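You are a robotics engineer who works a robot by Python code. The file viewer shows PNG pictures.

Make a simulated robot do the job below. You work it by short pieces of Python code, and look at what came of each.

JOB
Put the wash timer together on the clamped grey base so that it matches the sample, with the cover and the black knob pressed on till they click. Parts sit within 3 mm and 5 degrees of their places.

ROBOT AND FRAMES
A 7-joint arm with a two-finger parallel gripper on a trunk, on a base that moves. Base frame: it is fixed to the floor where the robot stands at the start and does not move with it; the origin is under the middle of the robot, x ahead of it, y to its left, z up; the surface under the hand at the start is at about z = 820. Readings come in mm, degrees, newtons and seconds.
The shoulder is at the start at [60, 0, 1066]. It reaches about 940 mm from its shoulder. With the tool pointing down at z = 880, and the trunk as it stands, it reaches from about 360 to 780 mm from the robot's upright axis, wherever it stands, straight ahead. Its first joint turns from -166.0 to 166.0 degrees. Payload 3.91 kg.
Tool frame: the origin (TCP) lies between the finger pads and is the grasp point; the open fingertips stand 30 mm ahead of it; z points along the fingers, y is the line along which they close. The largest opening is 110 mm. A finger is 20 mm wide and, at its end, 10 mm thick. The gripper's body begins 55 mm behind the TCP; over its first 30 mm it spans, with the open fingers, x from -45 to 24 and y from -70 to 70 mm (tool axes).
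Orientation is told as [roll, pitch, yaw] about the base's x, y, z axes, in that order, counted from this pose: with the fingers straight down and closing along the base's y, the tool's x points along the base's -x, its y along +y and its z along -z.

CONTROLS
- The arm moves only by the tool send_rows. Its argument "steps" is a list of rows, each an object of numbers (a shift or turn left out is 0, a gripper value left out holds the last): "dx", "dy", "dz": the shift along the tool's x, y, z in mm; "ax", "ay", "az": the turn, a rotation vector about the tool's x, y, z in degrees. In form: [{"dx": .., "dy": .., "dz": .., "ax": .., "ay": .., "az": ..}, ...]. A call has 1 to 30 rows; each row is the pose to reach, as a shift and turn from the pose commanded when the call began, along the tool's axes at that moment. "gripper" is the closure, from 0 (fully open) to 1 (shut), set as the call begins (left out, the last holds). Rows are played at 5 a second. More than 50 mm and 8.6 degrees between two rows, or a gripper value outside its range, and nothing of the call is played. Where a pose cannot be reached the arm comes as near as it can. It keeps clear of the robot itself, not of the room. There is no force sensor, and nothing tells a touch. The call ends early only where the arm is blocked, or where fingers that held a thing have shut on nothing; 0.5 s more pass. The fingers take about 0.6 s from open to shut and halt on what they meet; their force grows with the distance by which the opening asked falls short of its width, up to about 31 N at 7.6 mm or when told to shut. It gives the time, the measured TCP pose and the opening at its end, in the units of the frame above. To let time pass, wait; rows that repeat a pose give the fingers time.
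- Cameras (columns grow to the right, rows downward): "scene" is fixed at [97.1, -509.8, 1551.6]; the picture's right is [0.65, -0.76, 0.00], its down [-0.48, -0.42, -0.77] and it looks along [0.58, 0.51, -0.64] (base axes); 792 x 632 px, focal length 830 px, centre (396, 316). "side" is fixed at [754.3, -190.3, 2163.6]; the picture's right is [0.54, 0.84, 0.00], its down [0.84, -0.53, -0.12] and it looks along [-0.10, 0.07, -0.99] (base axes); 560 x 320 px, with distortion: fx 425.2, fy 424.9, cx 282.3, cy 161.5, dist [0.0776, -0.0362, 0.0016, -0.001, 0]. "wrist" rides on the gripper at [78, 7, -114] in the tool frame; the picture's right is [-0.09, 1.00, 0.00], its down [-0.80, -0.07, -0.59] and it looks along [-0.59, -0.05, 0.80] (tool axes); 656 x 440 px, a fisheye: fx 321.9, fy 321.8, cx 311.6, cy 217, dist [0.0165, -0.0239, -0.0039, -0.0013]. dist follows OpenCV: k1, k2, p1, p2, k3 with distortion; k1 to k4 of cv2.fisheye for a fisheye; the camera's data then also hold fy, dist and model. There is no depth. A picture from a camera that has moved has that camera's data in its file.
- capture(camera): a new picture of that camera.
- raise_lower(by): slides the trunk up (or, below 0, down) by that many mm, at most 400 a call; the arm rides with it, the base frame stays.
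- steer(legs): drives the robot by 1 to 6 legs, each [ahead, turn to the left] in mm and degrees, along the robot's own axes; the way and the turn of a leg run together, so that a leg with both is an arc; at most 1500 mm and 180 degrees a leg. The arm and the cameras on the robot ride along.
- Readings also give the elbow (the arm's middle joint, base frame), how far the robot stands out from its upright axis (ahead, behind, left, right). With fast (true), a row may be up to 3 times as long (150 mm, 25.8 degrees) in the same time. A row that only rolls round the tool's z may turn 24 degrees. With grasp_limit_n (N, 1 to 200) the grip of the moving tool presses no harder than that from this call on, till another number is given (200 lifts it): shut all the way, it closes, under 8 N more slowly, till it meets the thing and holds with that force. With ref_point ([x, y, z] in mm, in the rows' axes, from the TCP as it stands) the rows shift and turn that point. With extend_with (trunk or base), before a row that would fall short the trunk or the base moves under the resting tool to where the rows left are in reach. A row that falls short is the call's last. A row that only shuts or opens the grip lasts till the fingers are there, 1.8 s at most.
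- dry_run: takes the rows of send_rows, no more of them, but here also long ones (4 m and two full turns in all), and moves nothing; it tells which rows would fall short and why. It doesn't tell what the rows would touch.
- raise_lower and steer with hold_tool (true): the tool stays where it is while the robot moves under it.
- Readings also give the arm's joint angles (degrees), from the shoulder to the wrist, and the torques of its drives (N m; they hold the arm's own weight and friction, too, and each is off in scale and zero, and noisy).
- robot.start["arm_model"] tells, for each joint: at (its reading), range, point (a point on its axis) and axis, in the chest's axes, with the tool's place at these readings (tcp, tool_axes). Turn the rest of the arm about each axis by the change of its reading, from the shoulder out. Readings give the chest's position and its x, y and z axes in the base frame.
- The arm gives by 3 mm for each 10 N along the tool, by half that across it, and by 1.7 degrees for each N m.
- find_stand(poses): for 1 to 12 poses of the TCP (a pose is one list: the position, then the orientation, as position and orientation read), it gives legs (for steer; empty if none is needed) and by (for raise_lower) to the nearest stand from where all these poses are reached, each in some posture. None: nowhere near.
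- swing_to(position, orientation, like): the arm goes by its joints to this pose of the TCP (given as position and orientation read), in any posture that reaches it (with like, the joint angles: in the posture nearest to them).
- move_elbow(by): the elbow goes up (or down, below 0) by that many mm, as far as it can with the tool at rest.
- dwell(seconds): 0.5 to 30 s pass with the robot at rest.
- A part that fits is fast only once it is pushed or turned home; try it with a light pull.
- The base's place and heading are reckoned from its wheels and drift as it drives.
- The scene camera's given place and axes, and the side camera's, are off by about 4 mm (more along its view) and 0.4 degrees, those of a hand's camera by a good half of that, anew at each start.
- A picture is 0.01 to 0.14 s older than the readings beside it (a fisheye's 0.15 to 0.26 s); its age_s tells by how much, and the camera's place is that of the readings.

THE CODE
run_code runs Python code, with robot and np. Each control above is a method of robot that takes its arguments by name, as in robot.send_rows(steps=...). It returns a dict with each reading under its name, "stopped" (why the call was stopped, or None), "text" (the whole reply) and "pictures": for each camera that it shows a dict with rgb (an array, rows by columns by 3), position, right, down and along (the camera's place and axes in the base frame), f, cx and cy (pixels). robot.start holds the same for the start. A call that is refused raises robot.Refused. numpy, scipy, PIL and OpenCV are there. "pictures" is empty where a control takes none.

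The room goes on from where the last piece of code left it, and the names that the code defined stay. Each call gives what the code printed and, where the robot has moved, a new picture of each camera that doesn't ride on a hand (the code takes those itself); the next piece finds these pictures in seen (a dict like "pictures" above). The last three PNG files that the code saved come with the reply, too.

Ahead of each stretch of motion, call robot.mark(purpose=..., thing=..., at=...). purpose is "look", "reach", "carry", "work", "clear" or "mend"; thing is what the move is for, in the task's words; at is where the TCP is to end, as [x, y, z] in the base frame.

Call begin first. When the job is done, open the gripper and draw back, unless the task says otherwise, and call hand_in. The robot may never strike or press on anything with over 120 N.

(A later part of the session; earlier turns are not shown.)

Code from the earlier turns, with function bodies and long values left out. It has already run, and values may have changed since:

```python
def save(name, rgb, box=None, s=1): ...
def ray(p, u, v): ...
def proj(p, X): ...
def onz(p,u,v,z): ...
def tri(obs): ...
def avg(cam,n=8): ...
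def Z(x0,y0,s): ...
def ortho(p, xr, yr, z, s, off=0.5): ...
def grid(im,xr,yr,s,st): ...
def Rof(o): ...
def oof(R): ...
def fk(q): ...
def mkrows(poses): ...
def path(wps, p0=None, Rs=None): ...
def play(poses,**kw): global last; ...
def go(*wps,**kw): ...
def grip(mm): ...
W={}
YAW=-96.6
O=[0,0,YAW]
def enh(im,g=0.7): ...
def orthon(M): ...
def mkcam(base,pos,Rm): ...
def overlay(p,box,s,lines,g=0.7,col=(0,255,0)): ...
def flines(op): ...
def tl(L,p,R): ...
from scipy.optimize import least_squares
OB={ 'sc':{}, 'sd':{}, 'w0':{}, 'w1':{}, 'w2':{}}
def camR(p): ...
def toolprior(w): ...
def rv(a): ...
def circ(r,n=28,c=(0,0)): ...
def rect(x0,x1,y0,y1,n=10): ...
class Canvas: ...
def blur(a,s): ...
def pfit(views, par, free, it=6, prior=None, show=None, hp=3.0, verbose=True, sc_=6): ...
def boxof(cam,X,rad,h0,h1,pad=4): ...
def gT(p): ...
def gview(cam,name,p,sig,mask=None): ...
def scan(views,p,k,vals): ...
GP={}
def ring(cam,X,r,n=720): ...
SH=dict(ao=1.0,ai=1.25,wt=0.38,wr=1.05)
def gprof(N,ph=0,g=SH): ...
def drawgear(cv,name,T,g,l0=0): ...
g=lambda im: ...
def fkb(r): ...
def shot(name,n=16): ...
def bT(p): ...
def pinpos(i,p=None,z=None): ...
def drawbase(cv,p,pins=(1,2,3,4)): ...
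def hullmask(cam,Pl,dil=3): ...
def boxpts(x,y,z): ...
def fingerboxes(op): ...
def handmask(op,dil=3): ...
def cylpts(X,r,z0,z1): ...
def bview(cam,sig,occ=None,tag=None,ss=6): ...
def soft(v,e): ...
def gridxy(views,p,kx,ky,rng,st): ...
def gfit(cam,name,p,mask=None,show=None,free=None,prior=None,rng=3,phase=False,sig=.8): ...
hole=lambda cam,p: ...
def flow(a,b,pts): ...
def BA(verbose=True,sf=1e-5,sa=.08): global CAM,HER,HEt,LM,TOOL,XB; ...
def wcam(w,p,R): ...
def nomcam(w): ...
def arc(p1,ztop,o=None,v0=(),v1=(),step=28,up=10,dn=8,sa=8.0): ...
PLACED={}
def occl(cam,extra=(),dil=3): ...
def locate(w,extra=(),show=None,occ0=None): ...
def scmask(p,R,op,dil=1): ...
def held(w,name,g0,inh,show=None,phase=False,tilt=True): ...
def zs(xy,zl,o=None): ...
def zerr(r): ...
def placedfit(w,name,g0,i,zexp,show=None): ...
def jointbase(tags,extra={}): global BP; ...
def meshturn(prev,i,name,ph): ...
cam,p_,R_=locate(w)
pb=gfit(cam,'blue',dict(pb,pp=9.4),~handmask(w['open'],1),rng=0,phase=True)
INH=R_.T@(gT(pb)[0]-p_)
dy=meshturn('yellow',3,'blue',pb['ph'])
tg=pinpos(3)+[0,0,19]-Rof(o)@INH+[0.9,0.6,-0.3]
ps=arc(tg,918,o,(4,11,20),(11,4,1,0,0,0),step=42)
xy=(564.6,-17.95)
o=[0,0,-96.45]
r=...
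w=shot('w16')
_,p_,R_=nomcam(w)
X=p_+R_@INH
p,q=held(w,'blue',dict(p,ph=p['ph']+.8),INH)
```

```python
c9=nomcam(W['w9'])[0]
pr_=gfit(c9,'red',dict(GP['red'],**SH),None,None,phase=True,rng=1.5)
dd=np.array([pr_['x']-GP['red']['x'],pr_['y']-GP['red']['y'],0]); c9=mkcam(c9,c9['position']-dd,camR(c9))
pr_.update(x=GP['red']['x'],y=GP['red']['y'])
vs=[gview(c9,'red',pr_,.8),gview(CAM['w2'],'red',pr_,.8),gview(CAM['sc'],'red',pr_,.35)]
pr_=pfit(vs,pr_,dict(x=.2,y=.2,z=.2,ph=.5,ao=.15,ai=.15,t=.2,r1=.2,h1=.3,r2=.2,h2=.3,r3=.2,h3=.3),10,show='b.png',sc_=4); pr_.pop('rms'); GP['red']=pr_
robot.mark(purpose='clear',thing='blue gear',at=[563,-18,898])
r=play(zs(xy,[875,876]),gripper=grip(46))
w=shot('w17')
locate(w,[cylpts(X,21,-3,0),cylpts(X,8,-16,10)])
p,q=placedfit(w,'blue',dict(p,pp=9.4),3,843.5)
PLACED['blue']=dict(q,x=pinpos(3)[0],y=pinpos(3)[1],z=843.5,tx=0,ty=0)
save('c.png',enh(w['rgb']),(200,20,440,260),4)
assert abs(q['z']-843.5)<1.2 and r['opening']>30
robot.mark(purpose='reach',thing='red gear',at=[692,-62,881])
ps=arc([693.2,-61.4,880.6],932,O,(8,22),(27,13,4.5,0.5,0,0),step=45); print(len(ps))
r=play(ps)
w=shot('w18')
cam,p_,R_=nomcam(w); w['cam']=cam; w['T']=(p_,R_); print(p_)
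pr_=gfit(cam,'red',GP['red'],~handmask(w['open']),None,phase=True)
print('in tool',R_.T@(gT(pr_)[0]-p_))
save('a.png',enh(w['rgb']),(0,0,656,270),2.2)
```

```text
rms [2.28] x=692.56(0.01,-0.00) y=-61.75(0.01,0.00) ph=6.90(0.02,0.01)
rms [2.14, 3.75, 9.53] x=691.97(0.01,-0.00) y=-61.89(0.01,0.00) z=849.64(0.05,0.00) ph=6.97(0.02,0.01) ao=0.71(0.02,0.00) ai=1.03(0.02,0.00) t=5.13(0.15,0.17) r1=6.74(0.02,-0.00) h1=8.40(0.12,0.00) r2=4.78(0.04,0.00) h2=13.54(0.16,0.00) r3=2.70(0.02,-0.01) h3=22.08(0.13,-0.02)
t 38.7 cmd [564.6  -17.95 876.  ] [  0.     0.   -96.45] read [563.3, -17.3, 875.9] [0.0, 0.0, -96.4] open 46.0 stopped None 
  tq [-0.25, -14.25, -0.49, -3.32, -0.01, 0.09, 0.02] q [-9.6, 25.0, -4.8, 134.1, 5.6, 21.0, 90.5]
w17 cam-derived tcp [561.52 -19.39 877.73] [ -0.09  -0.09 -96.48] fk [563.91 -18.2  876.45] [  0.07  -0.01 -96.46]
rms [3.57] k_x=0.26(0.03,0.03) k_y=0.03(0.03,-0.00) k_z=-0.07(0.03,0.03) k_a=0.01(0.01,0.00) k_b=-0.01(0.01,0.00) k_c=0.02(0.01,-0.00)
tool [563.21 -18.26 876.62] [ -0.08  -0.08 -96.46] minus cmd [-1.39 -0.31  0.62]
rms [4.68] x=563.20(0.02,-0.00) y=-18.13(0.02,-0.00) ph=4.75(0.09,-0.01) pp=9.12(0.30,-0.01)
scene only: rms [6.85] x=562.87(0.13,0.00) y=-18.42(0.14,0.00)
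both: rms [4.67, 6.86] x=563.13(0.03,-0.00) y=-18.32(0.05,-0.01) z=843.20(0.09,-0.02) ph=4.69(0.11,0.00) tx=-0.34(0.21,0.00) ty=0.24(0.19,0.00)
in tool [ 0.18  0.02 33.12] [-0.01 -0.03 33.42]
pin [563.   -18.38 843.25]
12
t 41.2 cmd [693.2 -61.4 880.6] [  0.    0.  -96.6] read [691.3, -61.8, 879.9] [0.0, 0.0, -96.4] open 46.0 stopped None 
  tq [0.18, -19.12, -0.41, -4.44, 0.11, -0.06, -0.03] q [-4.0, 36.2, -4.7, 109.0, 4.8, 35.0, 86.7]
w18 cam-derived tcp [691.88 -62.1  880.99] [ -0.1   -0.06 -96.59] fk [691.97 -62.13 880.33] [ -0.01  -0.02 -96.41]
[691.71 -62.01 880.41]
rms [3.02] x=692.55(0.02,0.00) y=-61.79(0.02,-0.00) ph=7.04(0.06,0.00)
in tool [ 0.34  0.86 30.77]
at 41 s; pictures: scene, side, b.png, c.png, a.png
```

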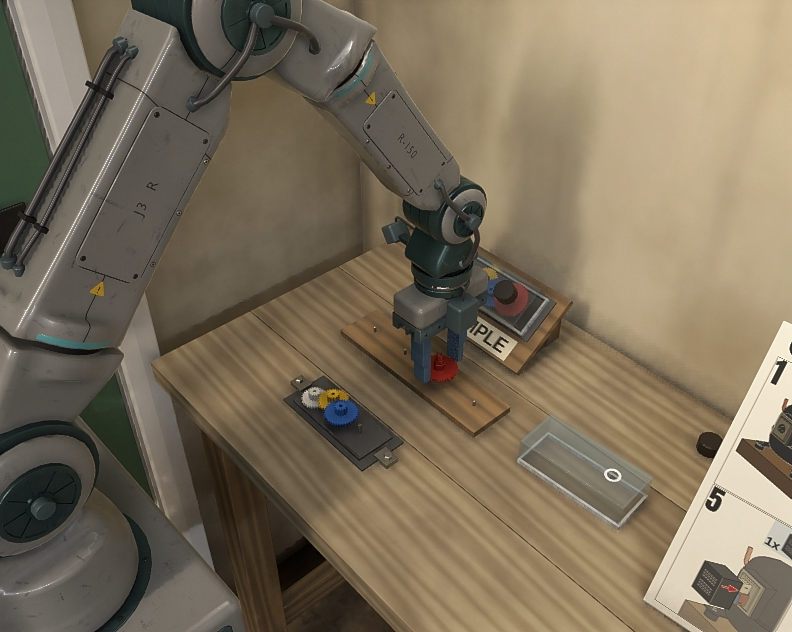

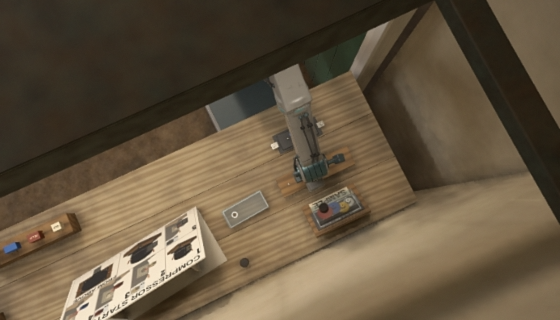

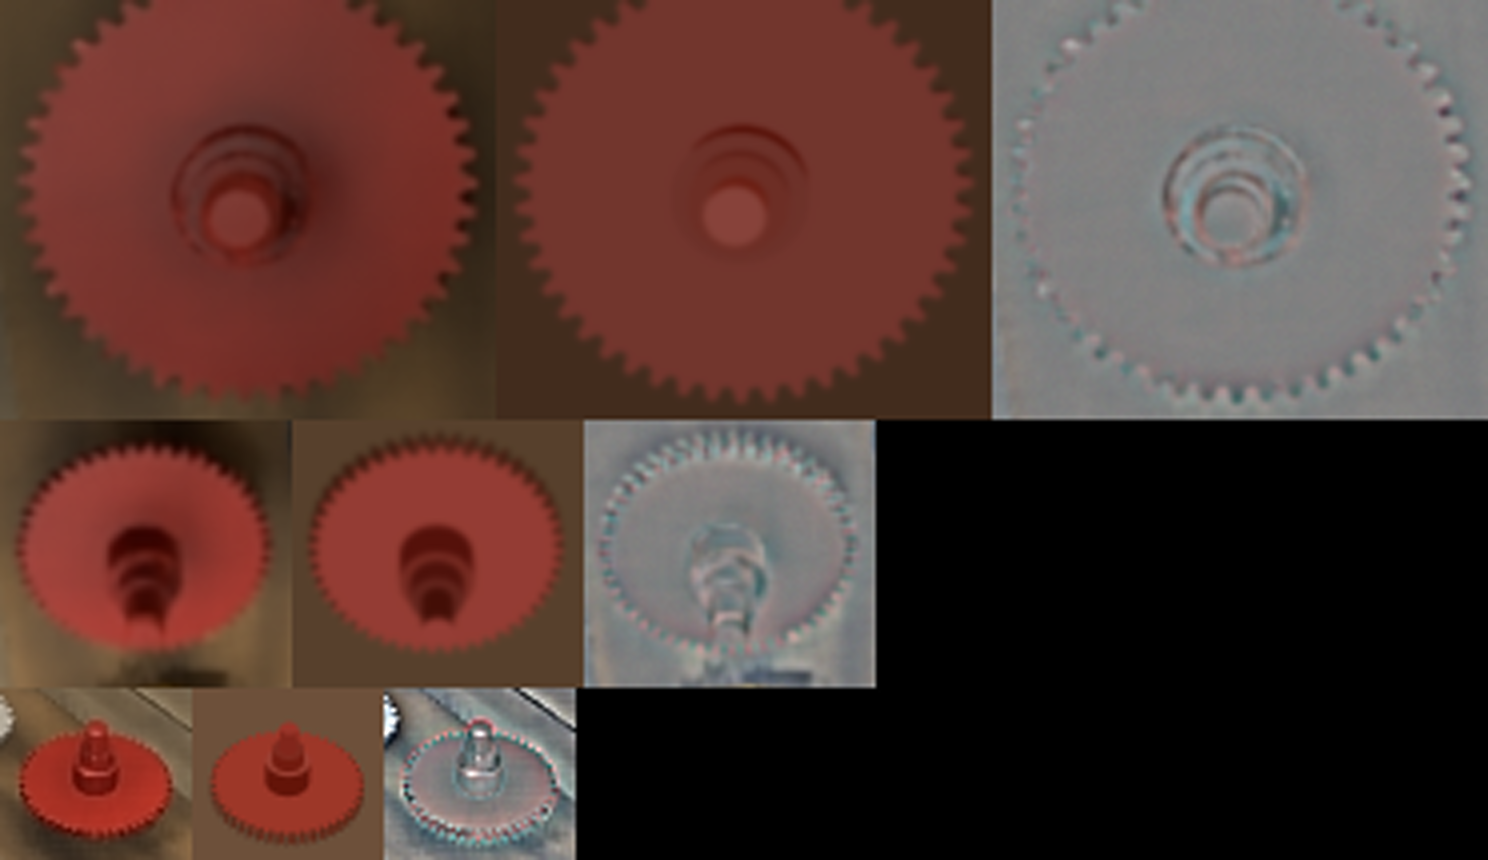

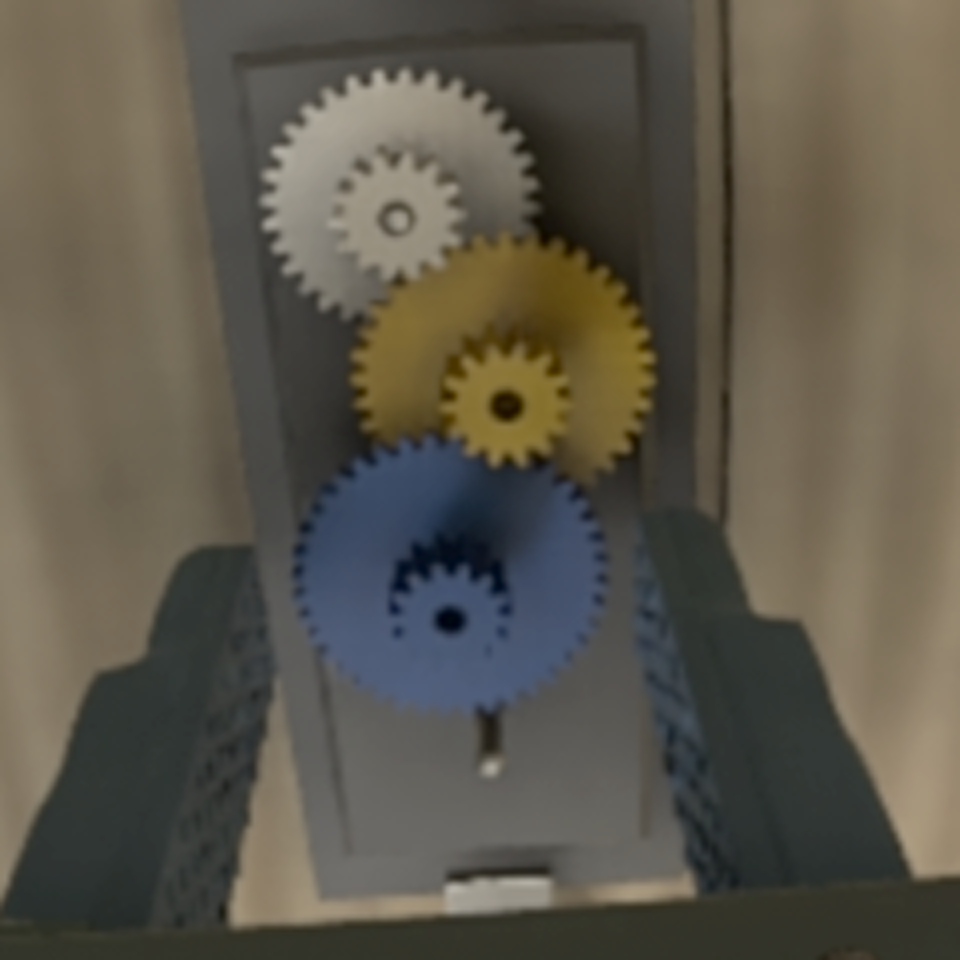

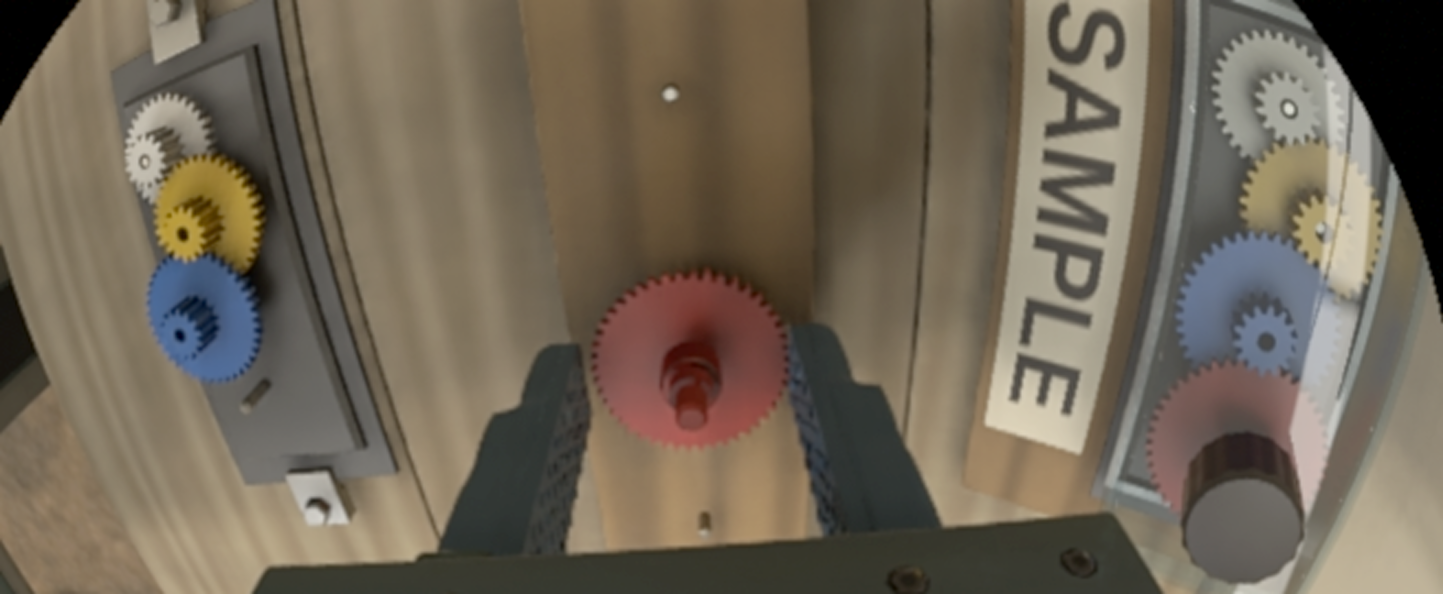

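```python
r=play(zs((693.9,-61.3),[881.5]*7),gripper=1.0,grasp_limit_n=15)
if r['opening']>15: last=r=robot.dwell(seconds=0.5); print(r['opening'])
w=shot('w19')
cam,p_,R_=locate(w)
pr_=gfit(cam,'red',dict(pr_,x=692.,y=-61.9,t=2.8),~handmask(w['open'],1),rng=0,phase=True); INH=R_.T@(gT(pr_)[0]-p_); print(INH)
assert 10<r['opening']<15 and np.abs(INH[:2]).max()<2
dy=meshturn('blue',4,'red',pr_['ph']); print('turn',dy)
robot.mark(purpose='carry',thing='red gear',at=[563,-48,880])
o=[0,0,YAW+dy]; tg=pinpos(4)+[0,0,24]-Rof(o)@INH+[1.2,0.5,-0.5]
ps=arc(tg,920,o,(4,11,20),(11,4,1,0,0,0),step=42); print(len(ps))
r=play(ps)
w=shot('w20')
_,p_,R_=nomcam(w); X=p_+R_@INH
locate(w,[cylpts(X,24,-3,0),cylpts(X,8,-21,23)])
p,q=held(w,'red',dict(pr_,ph=pr_['ph']+dy),INH,'c.png',phase=True); print(pinpos(4),meshturn('blue',4,'red',q['ph']))
gfit(w['cam'],'blue',PLACED['blue'],~(handmask(w['open'])|hullmask(w['cam'],[cylpts(X,24,-3,0),cylpts(pinpos(2),8,-3,6)],2)),rng=0)
save('a.png',enh(w['rgb']),(200,0,440,260),4)
save('b.png',w['sc']['rgb'],(275,340,415,480),7)
```

```text
t 43.1 cmd [693.9 -61.3 881.5] [  0.    0.  -96.6] read [692.8, -61.7, 881.7] [0.0, 0.0, -96.4] open 13.1 stopped None 
  tq [0.9, -18.59, -0.69, -3.99, -0.05, 0.13, -0.04] q [-4.2, 36.0, -4.8, 108.9, 4.8, 35.2, 86.8]
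w19 cam-derived tcp [691.13 -61.93 882.28] [  0.01  -0.06 -96.55] fk [692.82 -61.27 882.46] [  0.09  -0.05 -96.38]
rms [6.39] k_x=-0.04(0.05,-0.01) k_y=0.52(0.05,0.02) k_z=-0.04(0.05,-0.01) k_a=0.01(0.01,0.00) k_b=-0.00(0.01,-0.00) k_c=0.06(0.01,0.01)
tool [692.29 -61.11 882.09] [  0.01  -0.05 -96.49] minus cmd [-1.61  0.19  0.59]
rms [3.43] x=692.18(0.04,0.00) y=-62.18(0.03,0.00) ph=6.73(0.10,0.00)
[-1.06  0.   32.45]
turn 0.5707755009601976
13
t 45.7 cmd [564.22 -46.78 899.2 ] [  0.     0.   -96.03] read [562.6, -46.2, 901.7] [-0.1, 0.2, -95.9] open 13.1 stopped None 
  tq [0.11, -12.82, -0.17, -3.57, 0.13, -0.13, -0.02] q [-5.4, 21.4, -5.6, 133.5, 5.4, 25.4, 85.3]
w20 cam-derived tcp [562.33 -48.62 901.75] [ -0.08   0.26 -96.02] fk [563.21 -47.71 900.69] [ -0.11   0.28 -95.98]
rms [4.1] k_x=0.02(0.06,0.00) k_y=-0.42(0.23,-0.02) k_z=0.01(0.09,-0.01) k_a=0.00(0.01,0.00) k_b=-0.00(0.01,-0.00) k_c=0.01(0.02,-0.00)
tool [562.75 -47.93 901.39] [ -0.08   0.26 -96.01] minus cmd [-1.47 -1.15  2.19]
rms [4.68] x=562.56(0.04,-0.00) y=-48.66(0.04,-0.00) ph=7.24(0.11,-0.00)
scene only: rms [7.07] x=562.41(0.15,0.00) y=-48.42(0.13,0.00)
both: rms [4.57, 7.13] x=562.60(0.04,0.01) y=-48.47(0.06,0.03) z=869.12(0.11,0.05) ph=7.16(0.12,0.03) tx=1.59(0.25,0.11) ty=-0.00(0.24,-0.05)
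in tool [-0.9  -0.07 32.45] [-0.7  -0.05 32.26]
[562.9  -48.33 843.25] 0.13744175178366413
rms [2.83] x=563.09(0.02,-0.00) y=-18.37(0.02,0.00) ph=4.72(0.07,0.00) pp=9.11(0.21,-0.00)
at 46 s; pictures: scene, side, c.png, a.png, b.png
```

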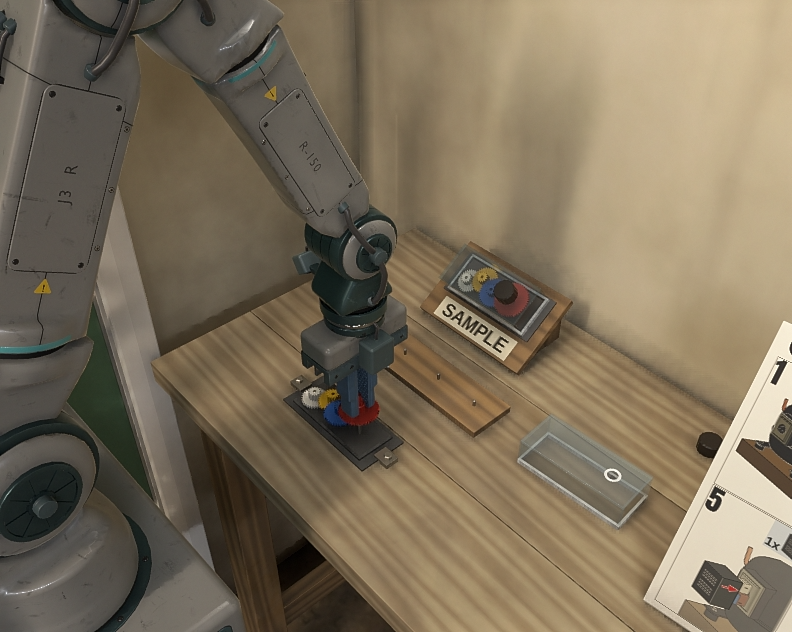

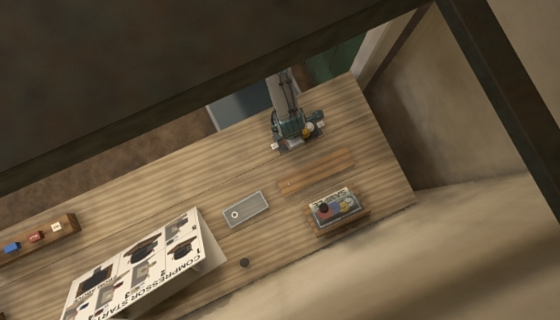

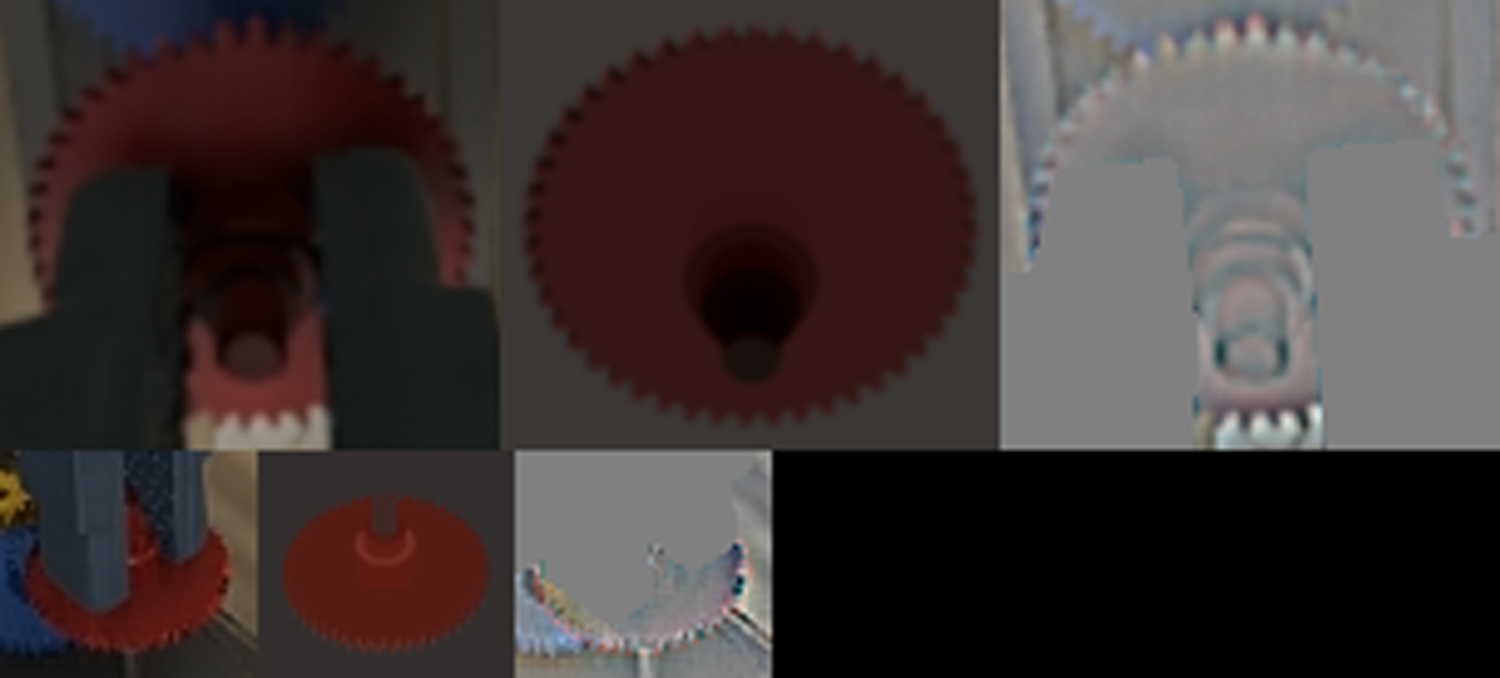

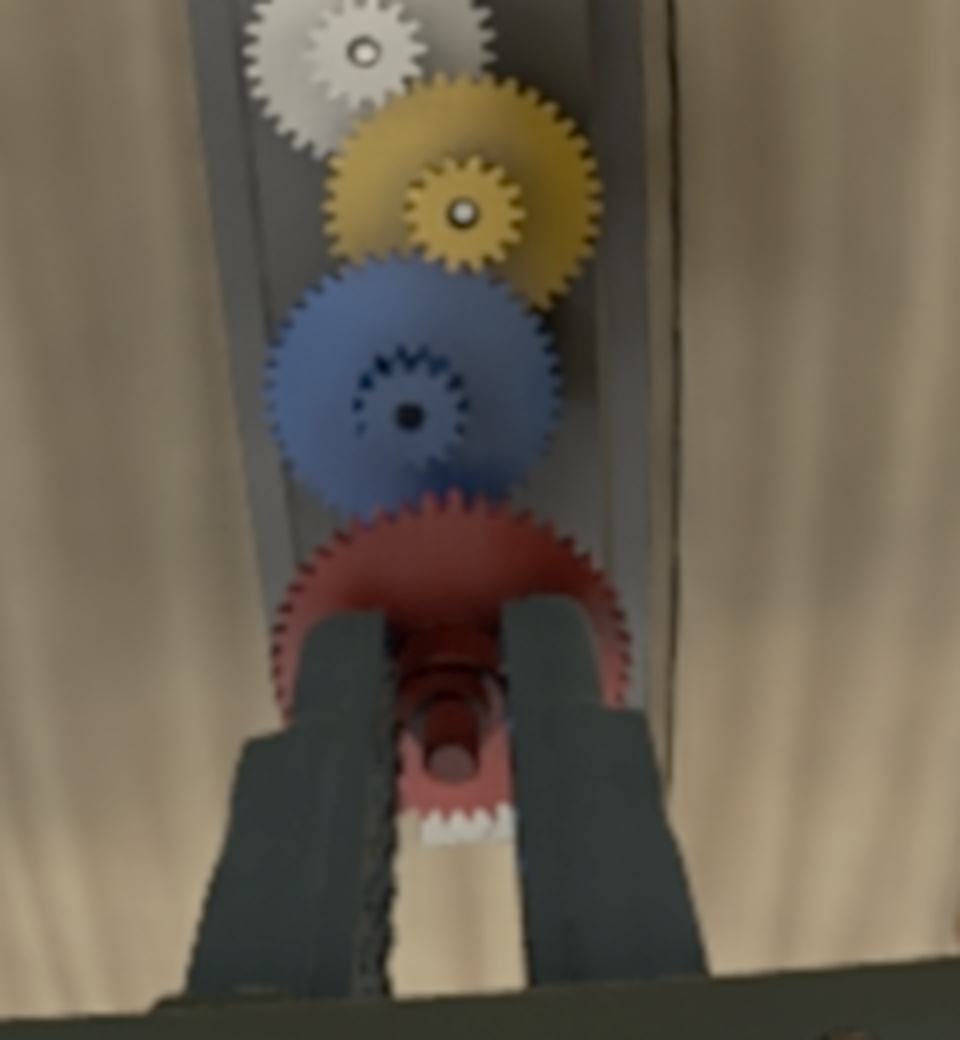

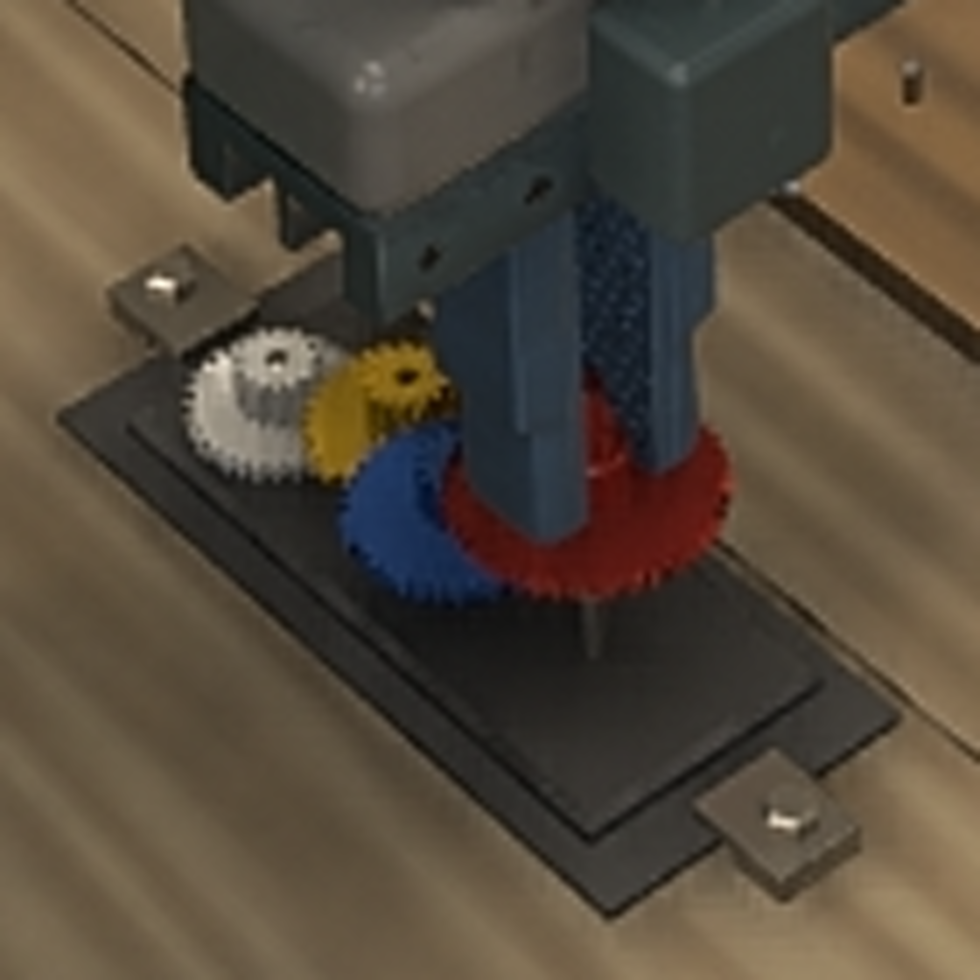

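```python
xy=(564.55,-46.9)
r=play(zs(xy,[897.8,896.3,894.8,892.8,890.3]))
print('zerr',zerr(r))
if zerr(r)<2.8:
    r=play(zs(xy,[886.8,883.8,881.3,879.7,879.4])); print('zerr',zerr(r))
w=shot('w21')
_,p_,R_=nomcam(w); X=p_+R_@INH
locate(w,[cylpts(X,24,-3,0),cylpts(X,8,-21,23)])
p,q=held(w,'red',p,INH)
save('a.png',enh(w['rgb']),(200,0,440,260),4)
save('b.png',w['sc']['rgb'],(275,340,415,480),7)
```

```text
t 47.1 cmd [564.55 -46.9  890.3 ] [  0.     0.   -96.03] read [562.4, -46.5, 891.5] [-0.2, 0.2, -95.9] open 13.1 stopped None 
  tq [0.22, -14.25, 0.18, -3.18, 0.19, -0.1, -0.02] q [-5.2, 22.9, -5.3, 133.6, 5.8, 23.9, 85.0]
zerr 0.8776189726153234
t 48.3 cmd [564.55 -46.9  879.4 ] [  0.     0.   -96.03] read [562.2, -47.4, 879.6] [-0.1, 0.1, -95.8] open 13.1 stopped None 
  tq [0.43, -14.42, 0.24, -3.09, 0.22, -0.01, -0.05] q [-4.9, 24.6, -5.0, 133.7, 6.2, 22.0, 84.6]
zerr 0.533788980115105
w21 cam-derived tcp [563.   -49.27 880.88] [ -0.21   0.18 -95.98] fk [563.83 -47.56 880.1 ] [ -0.1    0.25 -95.98]
rms [4.5] k_x=0.16(0.06,0.02) k_y=-1.16(0.24,0.08) k_z=0.27(0.09,0.03) k_a=-0.00(0.01,-0.00) k_b=0.00(0.01,0.00) k_c=0.01(0.02,0.00)
tool [563.18 -49.24 880.47] [ -0.22   0.18 -95.97] minus cmd [-1.37 -2.34  1.07]
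rms [5.23] x=562.94(0.05,-0.00) y=-49.91(0.05,0.00) ph=7.67(0.15,-0.00)
scene only: rms [5.66] x=562.79(0.15,-0.04) y=-49.06(0.14,0.06)
both: rms [5.17, 5.81] x=563.03(0.05,-0.01) y=-49.52(0.07,-0.01) z=848.57(0.10,0.01) ph=7.65(0.16,-0.03) tx=1.23(0.31,-0.07) ty=0.12(0.27,0.07)
in tool [-0.79 -0.04 32.45] [-0.39  0.   31.89]
at 48 s; pictures: scene, side, a.png, b.png
```

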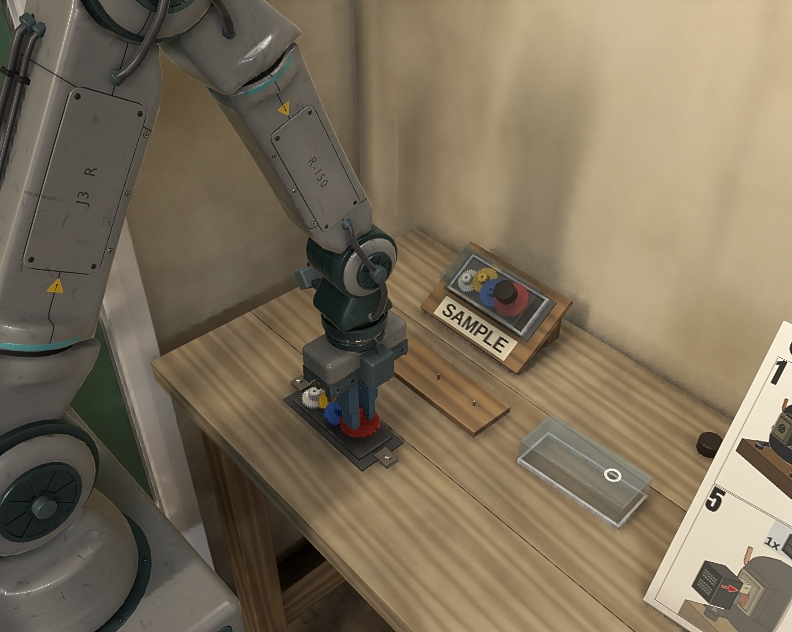

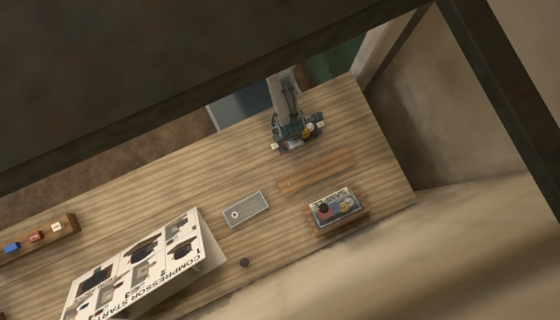

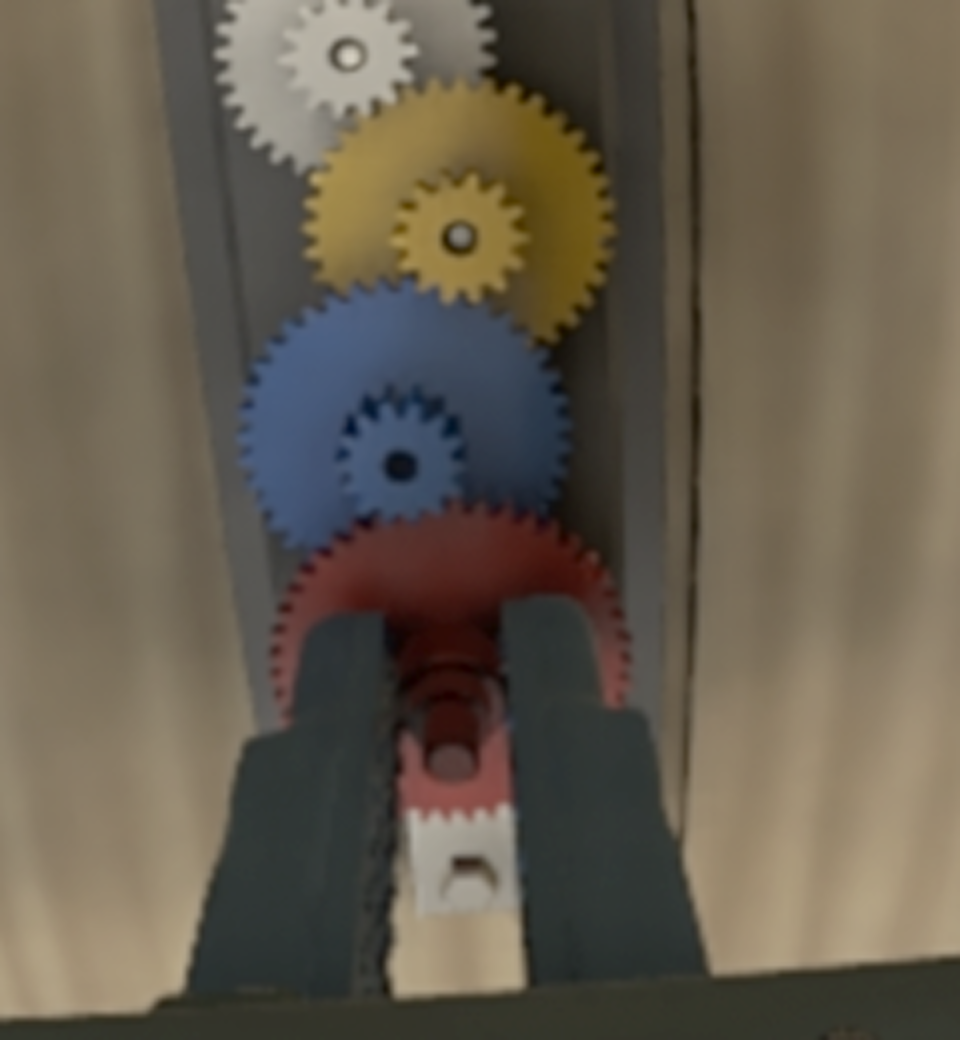

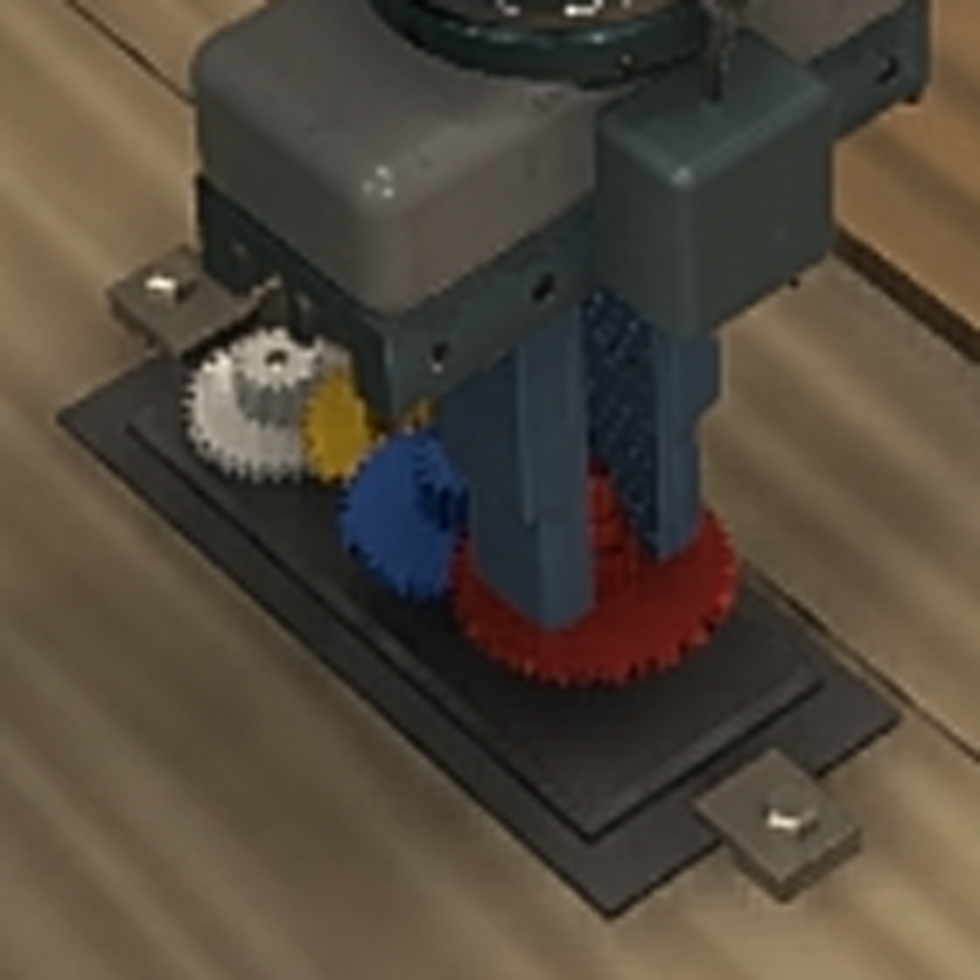

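```python
robot.mark(purpose='clear',thing='red gear',at=[563,-48,912])
r=play(zs(xy,[880.5,882]),gripper=grip(82))
w=shot('w22')
locate(w,[cylpts(X,24,-3,0),cylpts(X,8,-21,23)])
p,q=placedfit(w,'red',p,4,848.4)
PLACED['red']=dict(q)
save('c.png',enh(w['rgb']),(200,0,440,260),4)
cs=dict(CAM['sc'],rgb=w['sc']['rgb'])
for k in('covNL','covFL','covFR','covNR'): print(k,onz(CAM['sc'],*OB['sc'][k],822.5),onz(CAM['sd'],*OB['sd'][k],822.5),LM[k])
print(LM['covhole'],LM['knob'])
save('a.png',enh(w['sc']['rgb'],.9),(505,405,665,540),8)
```

```text
t 49.3 cmd [564.55 -46.9  882.  ] [  0.     0.   -96.03] read [562.8, -46.8, 882.3] [-0.1, 0.2, -95.8] open 82.2 stopped None 
  tq [0.26, -13.9, -0.24, -3.36, 0.06, 0.0, -0.02] q [-5.0, 24.3, -5.1, 133.7, 6.2, 22.4, 84.6]
w22 cam-derived tcp [561.99 -48.43 882.83] [ -0.12   0.21 -95.99] fk [563.4  -47.37 881.99] [ -0.2    0.27 -95.97]
rms [4.77] k_x=0.74(0.05,-0.00) k_y=0.51(0.12,0.02) k_z=0.05(0.08,0.01) k_a=0.00(0.01,-0.00) k_b=0.00(0.01,-0.00) k_c=0.05(0.02,0.00)
tool [563.53 -47.03 882.42] [ -0.12   0.21 -95.94] minus cmd [-1.02 -0.13  0.42]
rms [4.93] x=563.27(0.03,-0.00) y=-47.84(0.03,-0.00) ph=7.53(0.07,0.00)
scene only: rms [6.24] x=562.95(0.11,-0.00) y=-48.36(0.11,-0.00)
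both: rms [4.93, 6.25] x=563.23(0.03,0.00) y=-47.98(0.05,0.00) z=848.08(0.09,0.01) ph=7.40(0.09,-0.00) tx=0.36(0.22,0.02) ty=0.38(0.20,-0.01)
in tool [-0.96 -0.1  34.01] [-1.1  -0.12 34.33]
pin [562.9  -48.33 843.25]
covNL [ 651.55 -209.77  822.5 ] [ 651.26 -208.01  822.5 ] [ 652.06 -209.32  821.73]
covFL [ 710.86 -212.68  822.5 ] [ 711.25 -212.58  822.5 ] [ 711.2  -212.52  822.1 ]
covFR [ 703.5  -345.62  822.5 ] [ 702.27 -347.54  822.5 ] [ 701.85 -346.21  824.56]
covNR [ 644.76 -342.35  822.5 ] [ 643.11 -343.96  822.5 ] [ 643.   -342.99  824.91]
[ 675.09 -312.23  857.66] [ 812.45 -364.49  834.24]
at 49 s; pictures: scene, side, c.png, a.png
```

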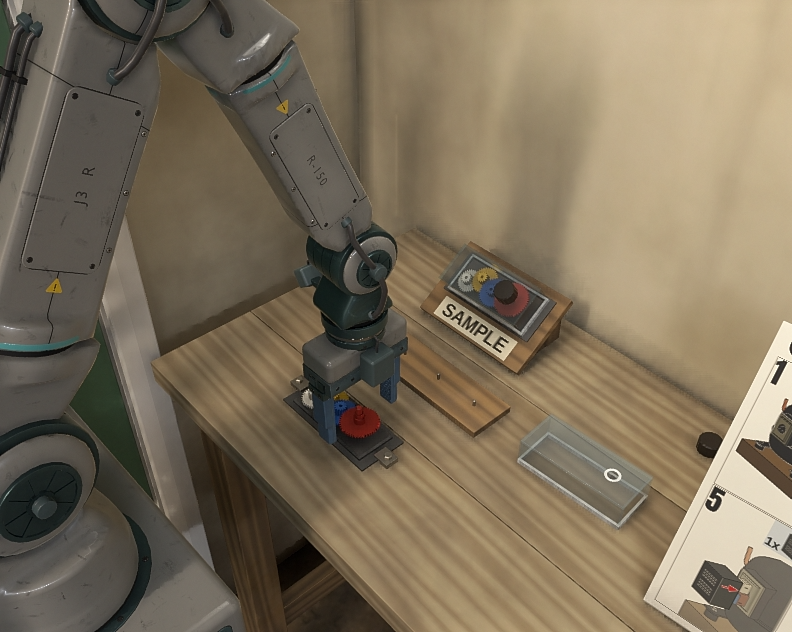

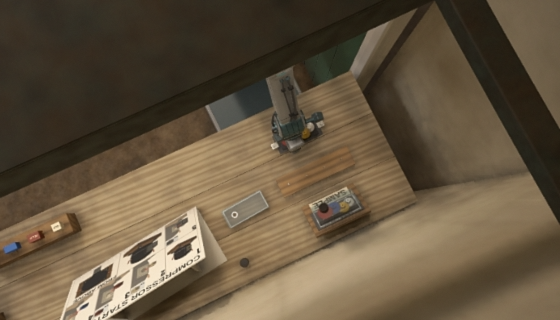

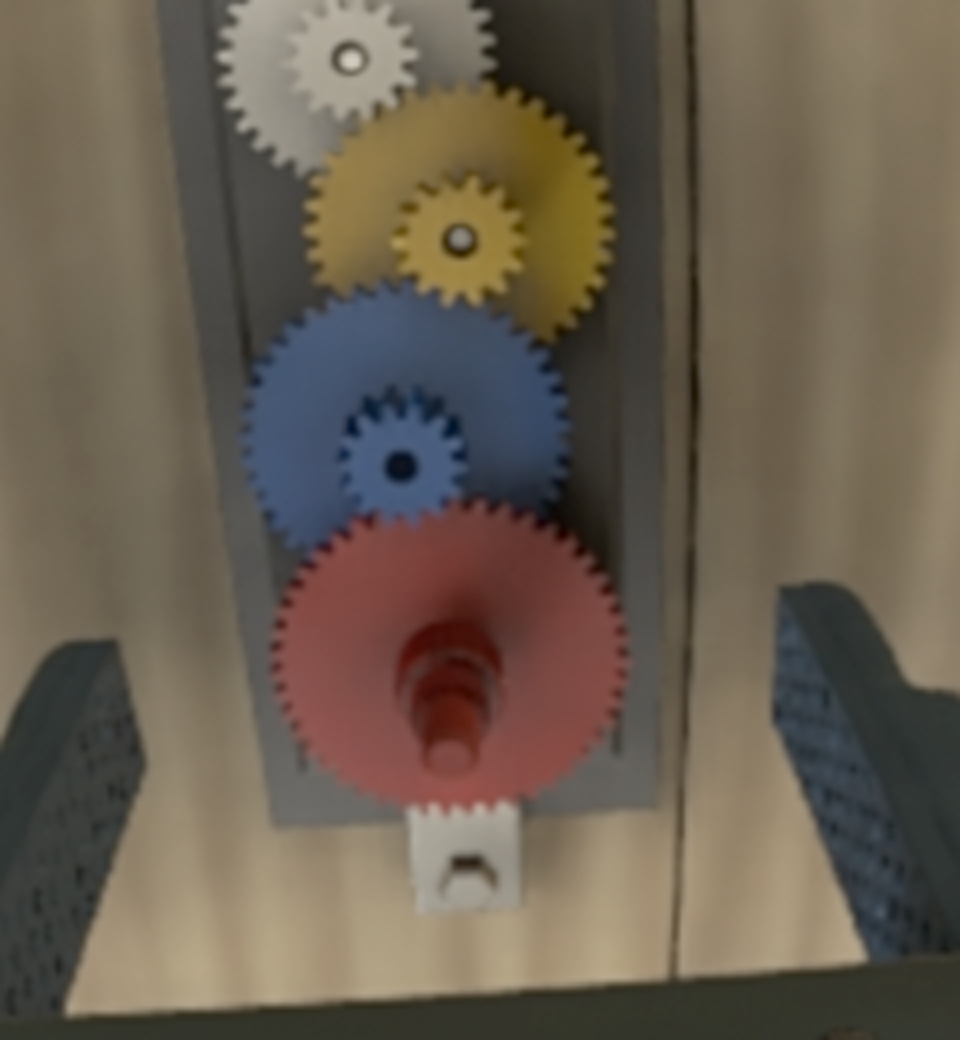

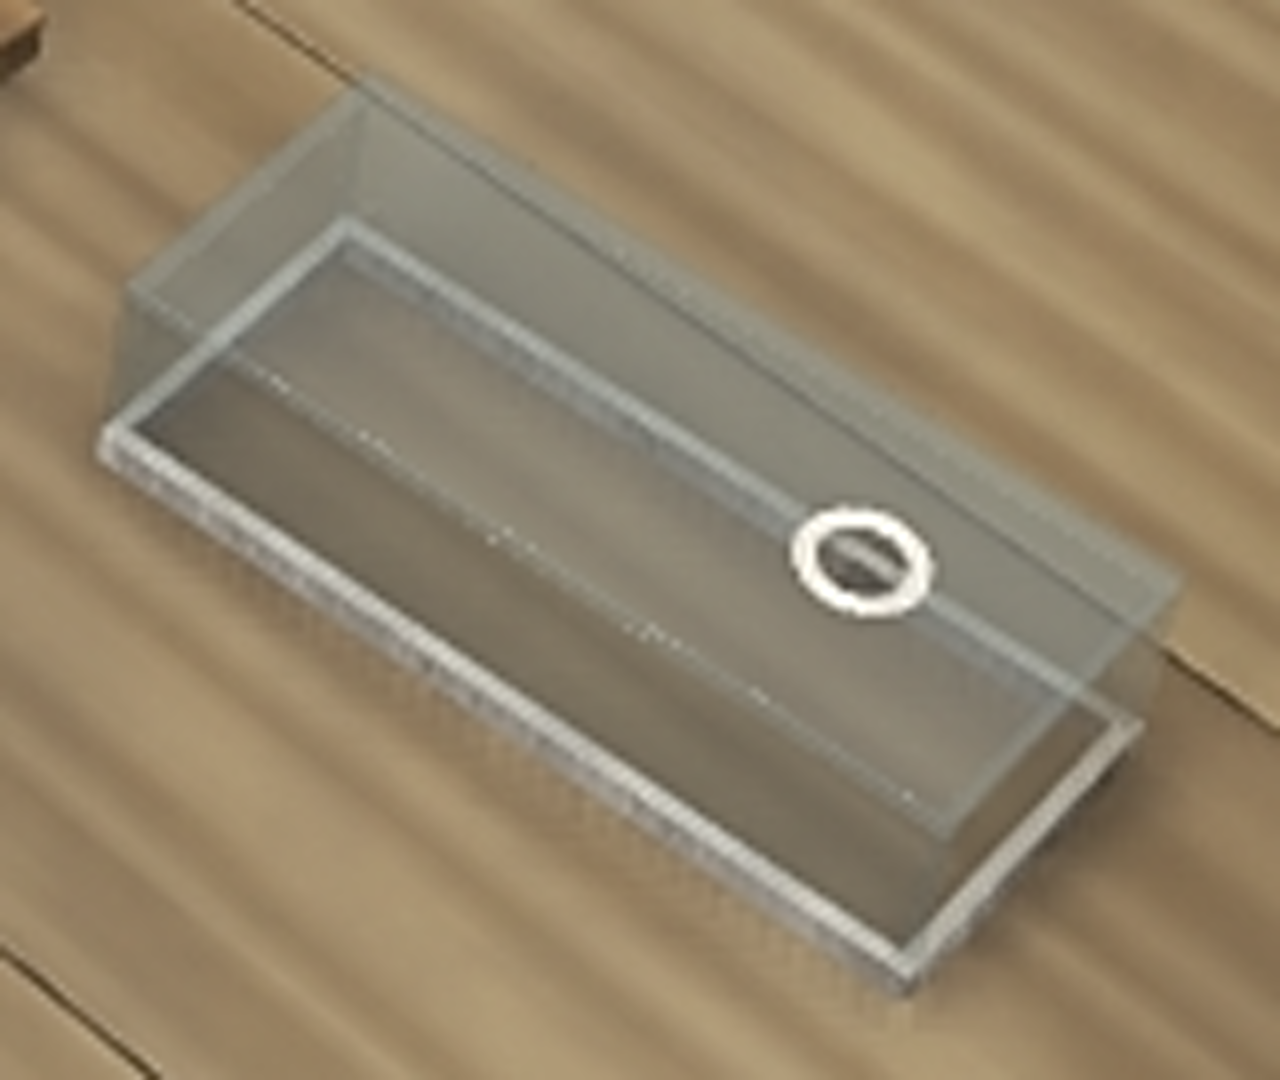

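```python
Cc=Z(505,405,8)
top=[Cc(125,285),Cc(372,68),Cc(1188,578),Cc(948,840)]; rim=[Cc(97,437),Cc(345,212),Cc(1147,723),Cc(908,982)]
sg=np.array([(-1,1),(1,1),(1,-1),(-1,-1)])
def cres(x):
    R=rv([0,0,x[2]]); o=np.array([x[0],x[1],820.5]); f=lambda z:np.c_[sg*x[3:5],np.full(4,z)]@R.T+o
    return np.r_[(proj(CAM['sc'],f(x[5]))-top).ravel(),(proj(CAM['sc'],f(x[6]))-rim).ravel(),(proj(CAM['sc'],o+R@[x[7],x[8],x[5]])[0]-Cc(862,562))]
s=least_squares(cres,[677,-278,-4,30,67,36,4,0,-35]); print(s.x,s.fun)
CV0=s.x
robot.mark(purpose='reach',thing='cover',at=[float(CV0[0]),float(CV0[1]),869])
o=[0,0,-90+CV0[2]]
ps=arc([CV0[0]+1.2,CV0[1]+.5,868.5],958,o,(10,32),(44,24,10,3,0,0),step=48); print(len(ps),[p.round(0) for p,_ in ps])
r=play(ps)
w=shot('w23')
save('a.png',enh(w['rgb']),(130,0,500,270),3.8)
save('b.png',enh(w['sc']['rgb'],.9),(505,405,665,540),8)
```

```text
[ 705.   -266.22   -3.5    30.65   70.01    2.05  -30.26    1.32  -35.7 ] [-0.71  0.4  -0.11 -0.01  0.26  0.02 -0.05 -0.46  0.38 -0.33  0.3   0.21
 -0.05  0.19  0.    0.02  0.   -0.  ]
16 [array([565., -47., 892.]), array([565., -47., 914.]), array([569., -54., 927.]), array([582., -75., 937.]), array([ 601., -104.,  943.]), array([ 624., -138.,  946.]), array([ 647., -174.,  946.]), array([ 669., -209.,  943.]), array([ 688., -238.,  936.]), array([ 701., -258.,  926.]), array([ 706., -266.,  912.]), array([ 706., -266.,  892.]), array([ 706., -266.,  878.]), array([ 706., -266.,  872.]), array([ 706., -266.,  868.]), array([ 706., -266.,  868.])]
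t 52.6 cmd [ 706.2  -265.72  868.5 ] [  0.    0.  -93.5] read [705.0, -265.7, 886.6] [-1.6, -0.2, -93.7] open 81.7 stopped None 
  tq [-0.04, -2.88, 0.57, 2.7, 0.52, -1.27, 0.0] q [15.6, 44.4, -7.4, 91.2, 6.1, 46.3, 62.5]
w23 cam-derived tcp [ 705.02 -267.55  885.97] [ -1.62  -0.24 -93.77] fk [ 707.39 -267.51  884.87] [ -1.67  -0.11 -93.72]
at 53 s; pictures: scene, side, a.png, b.png
```

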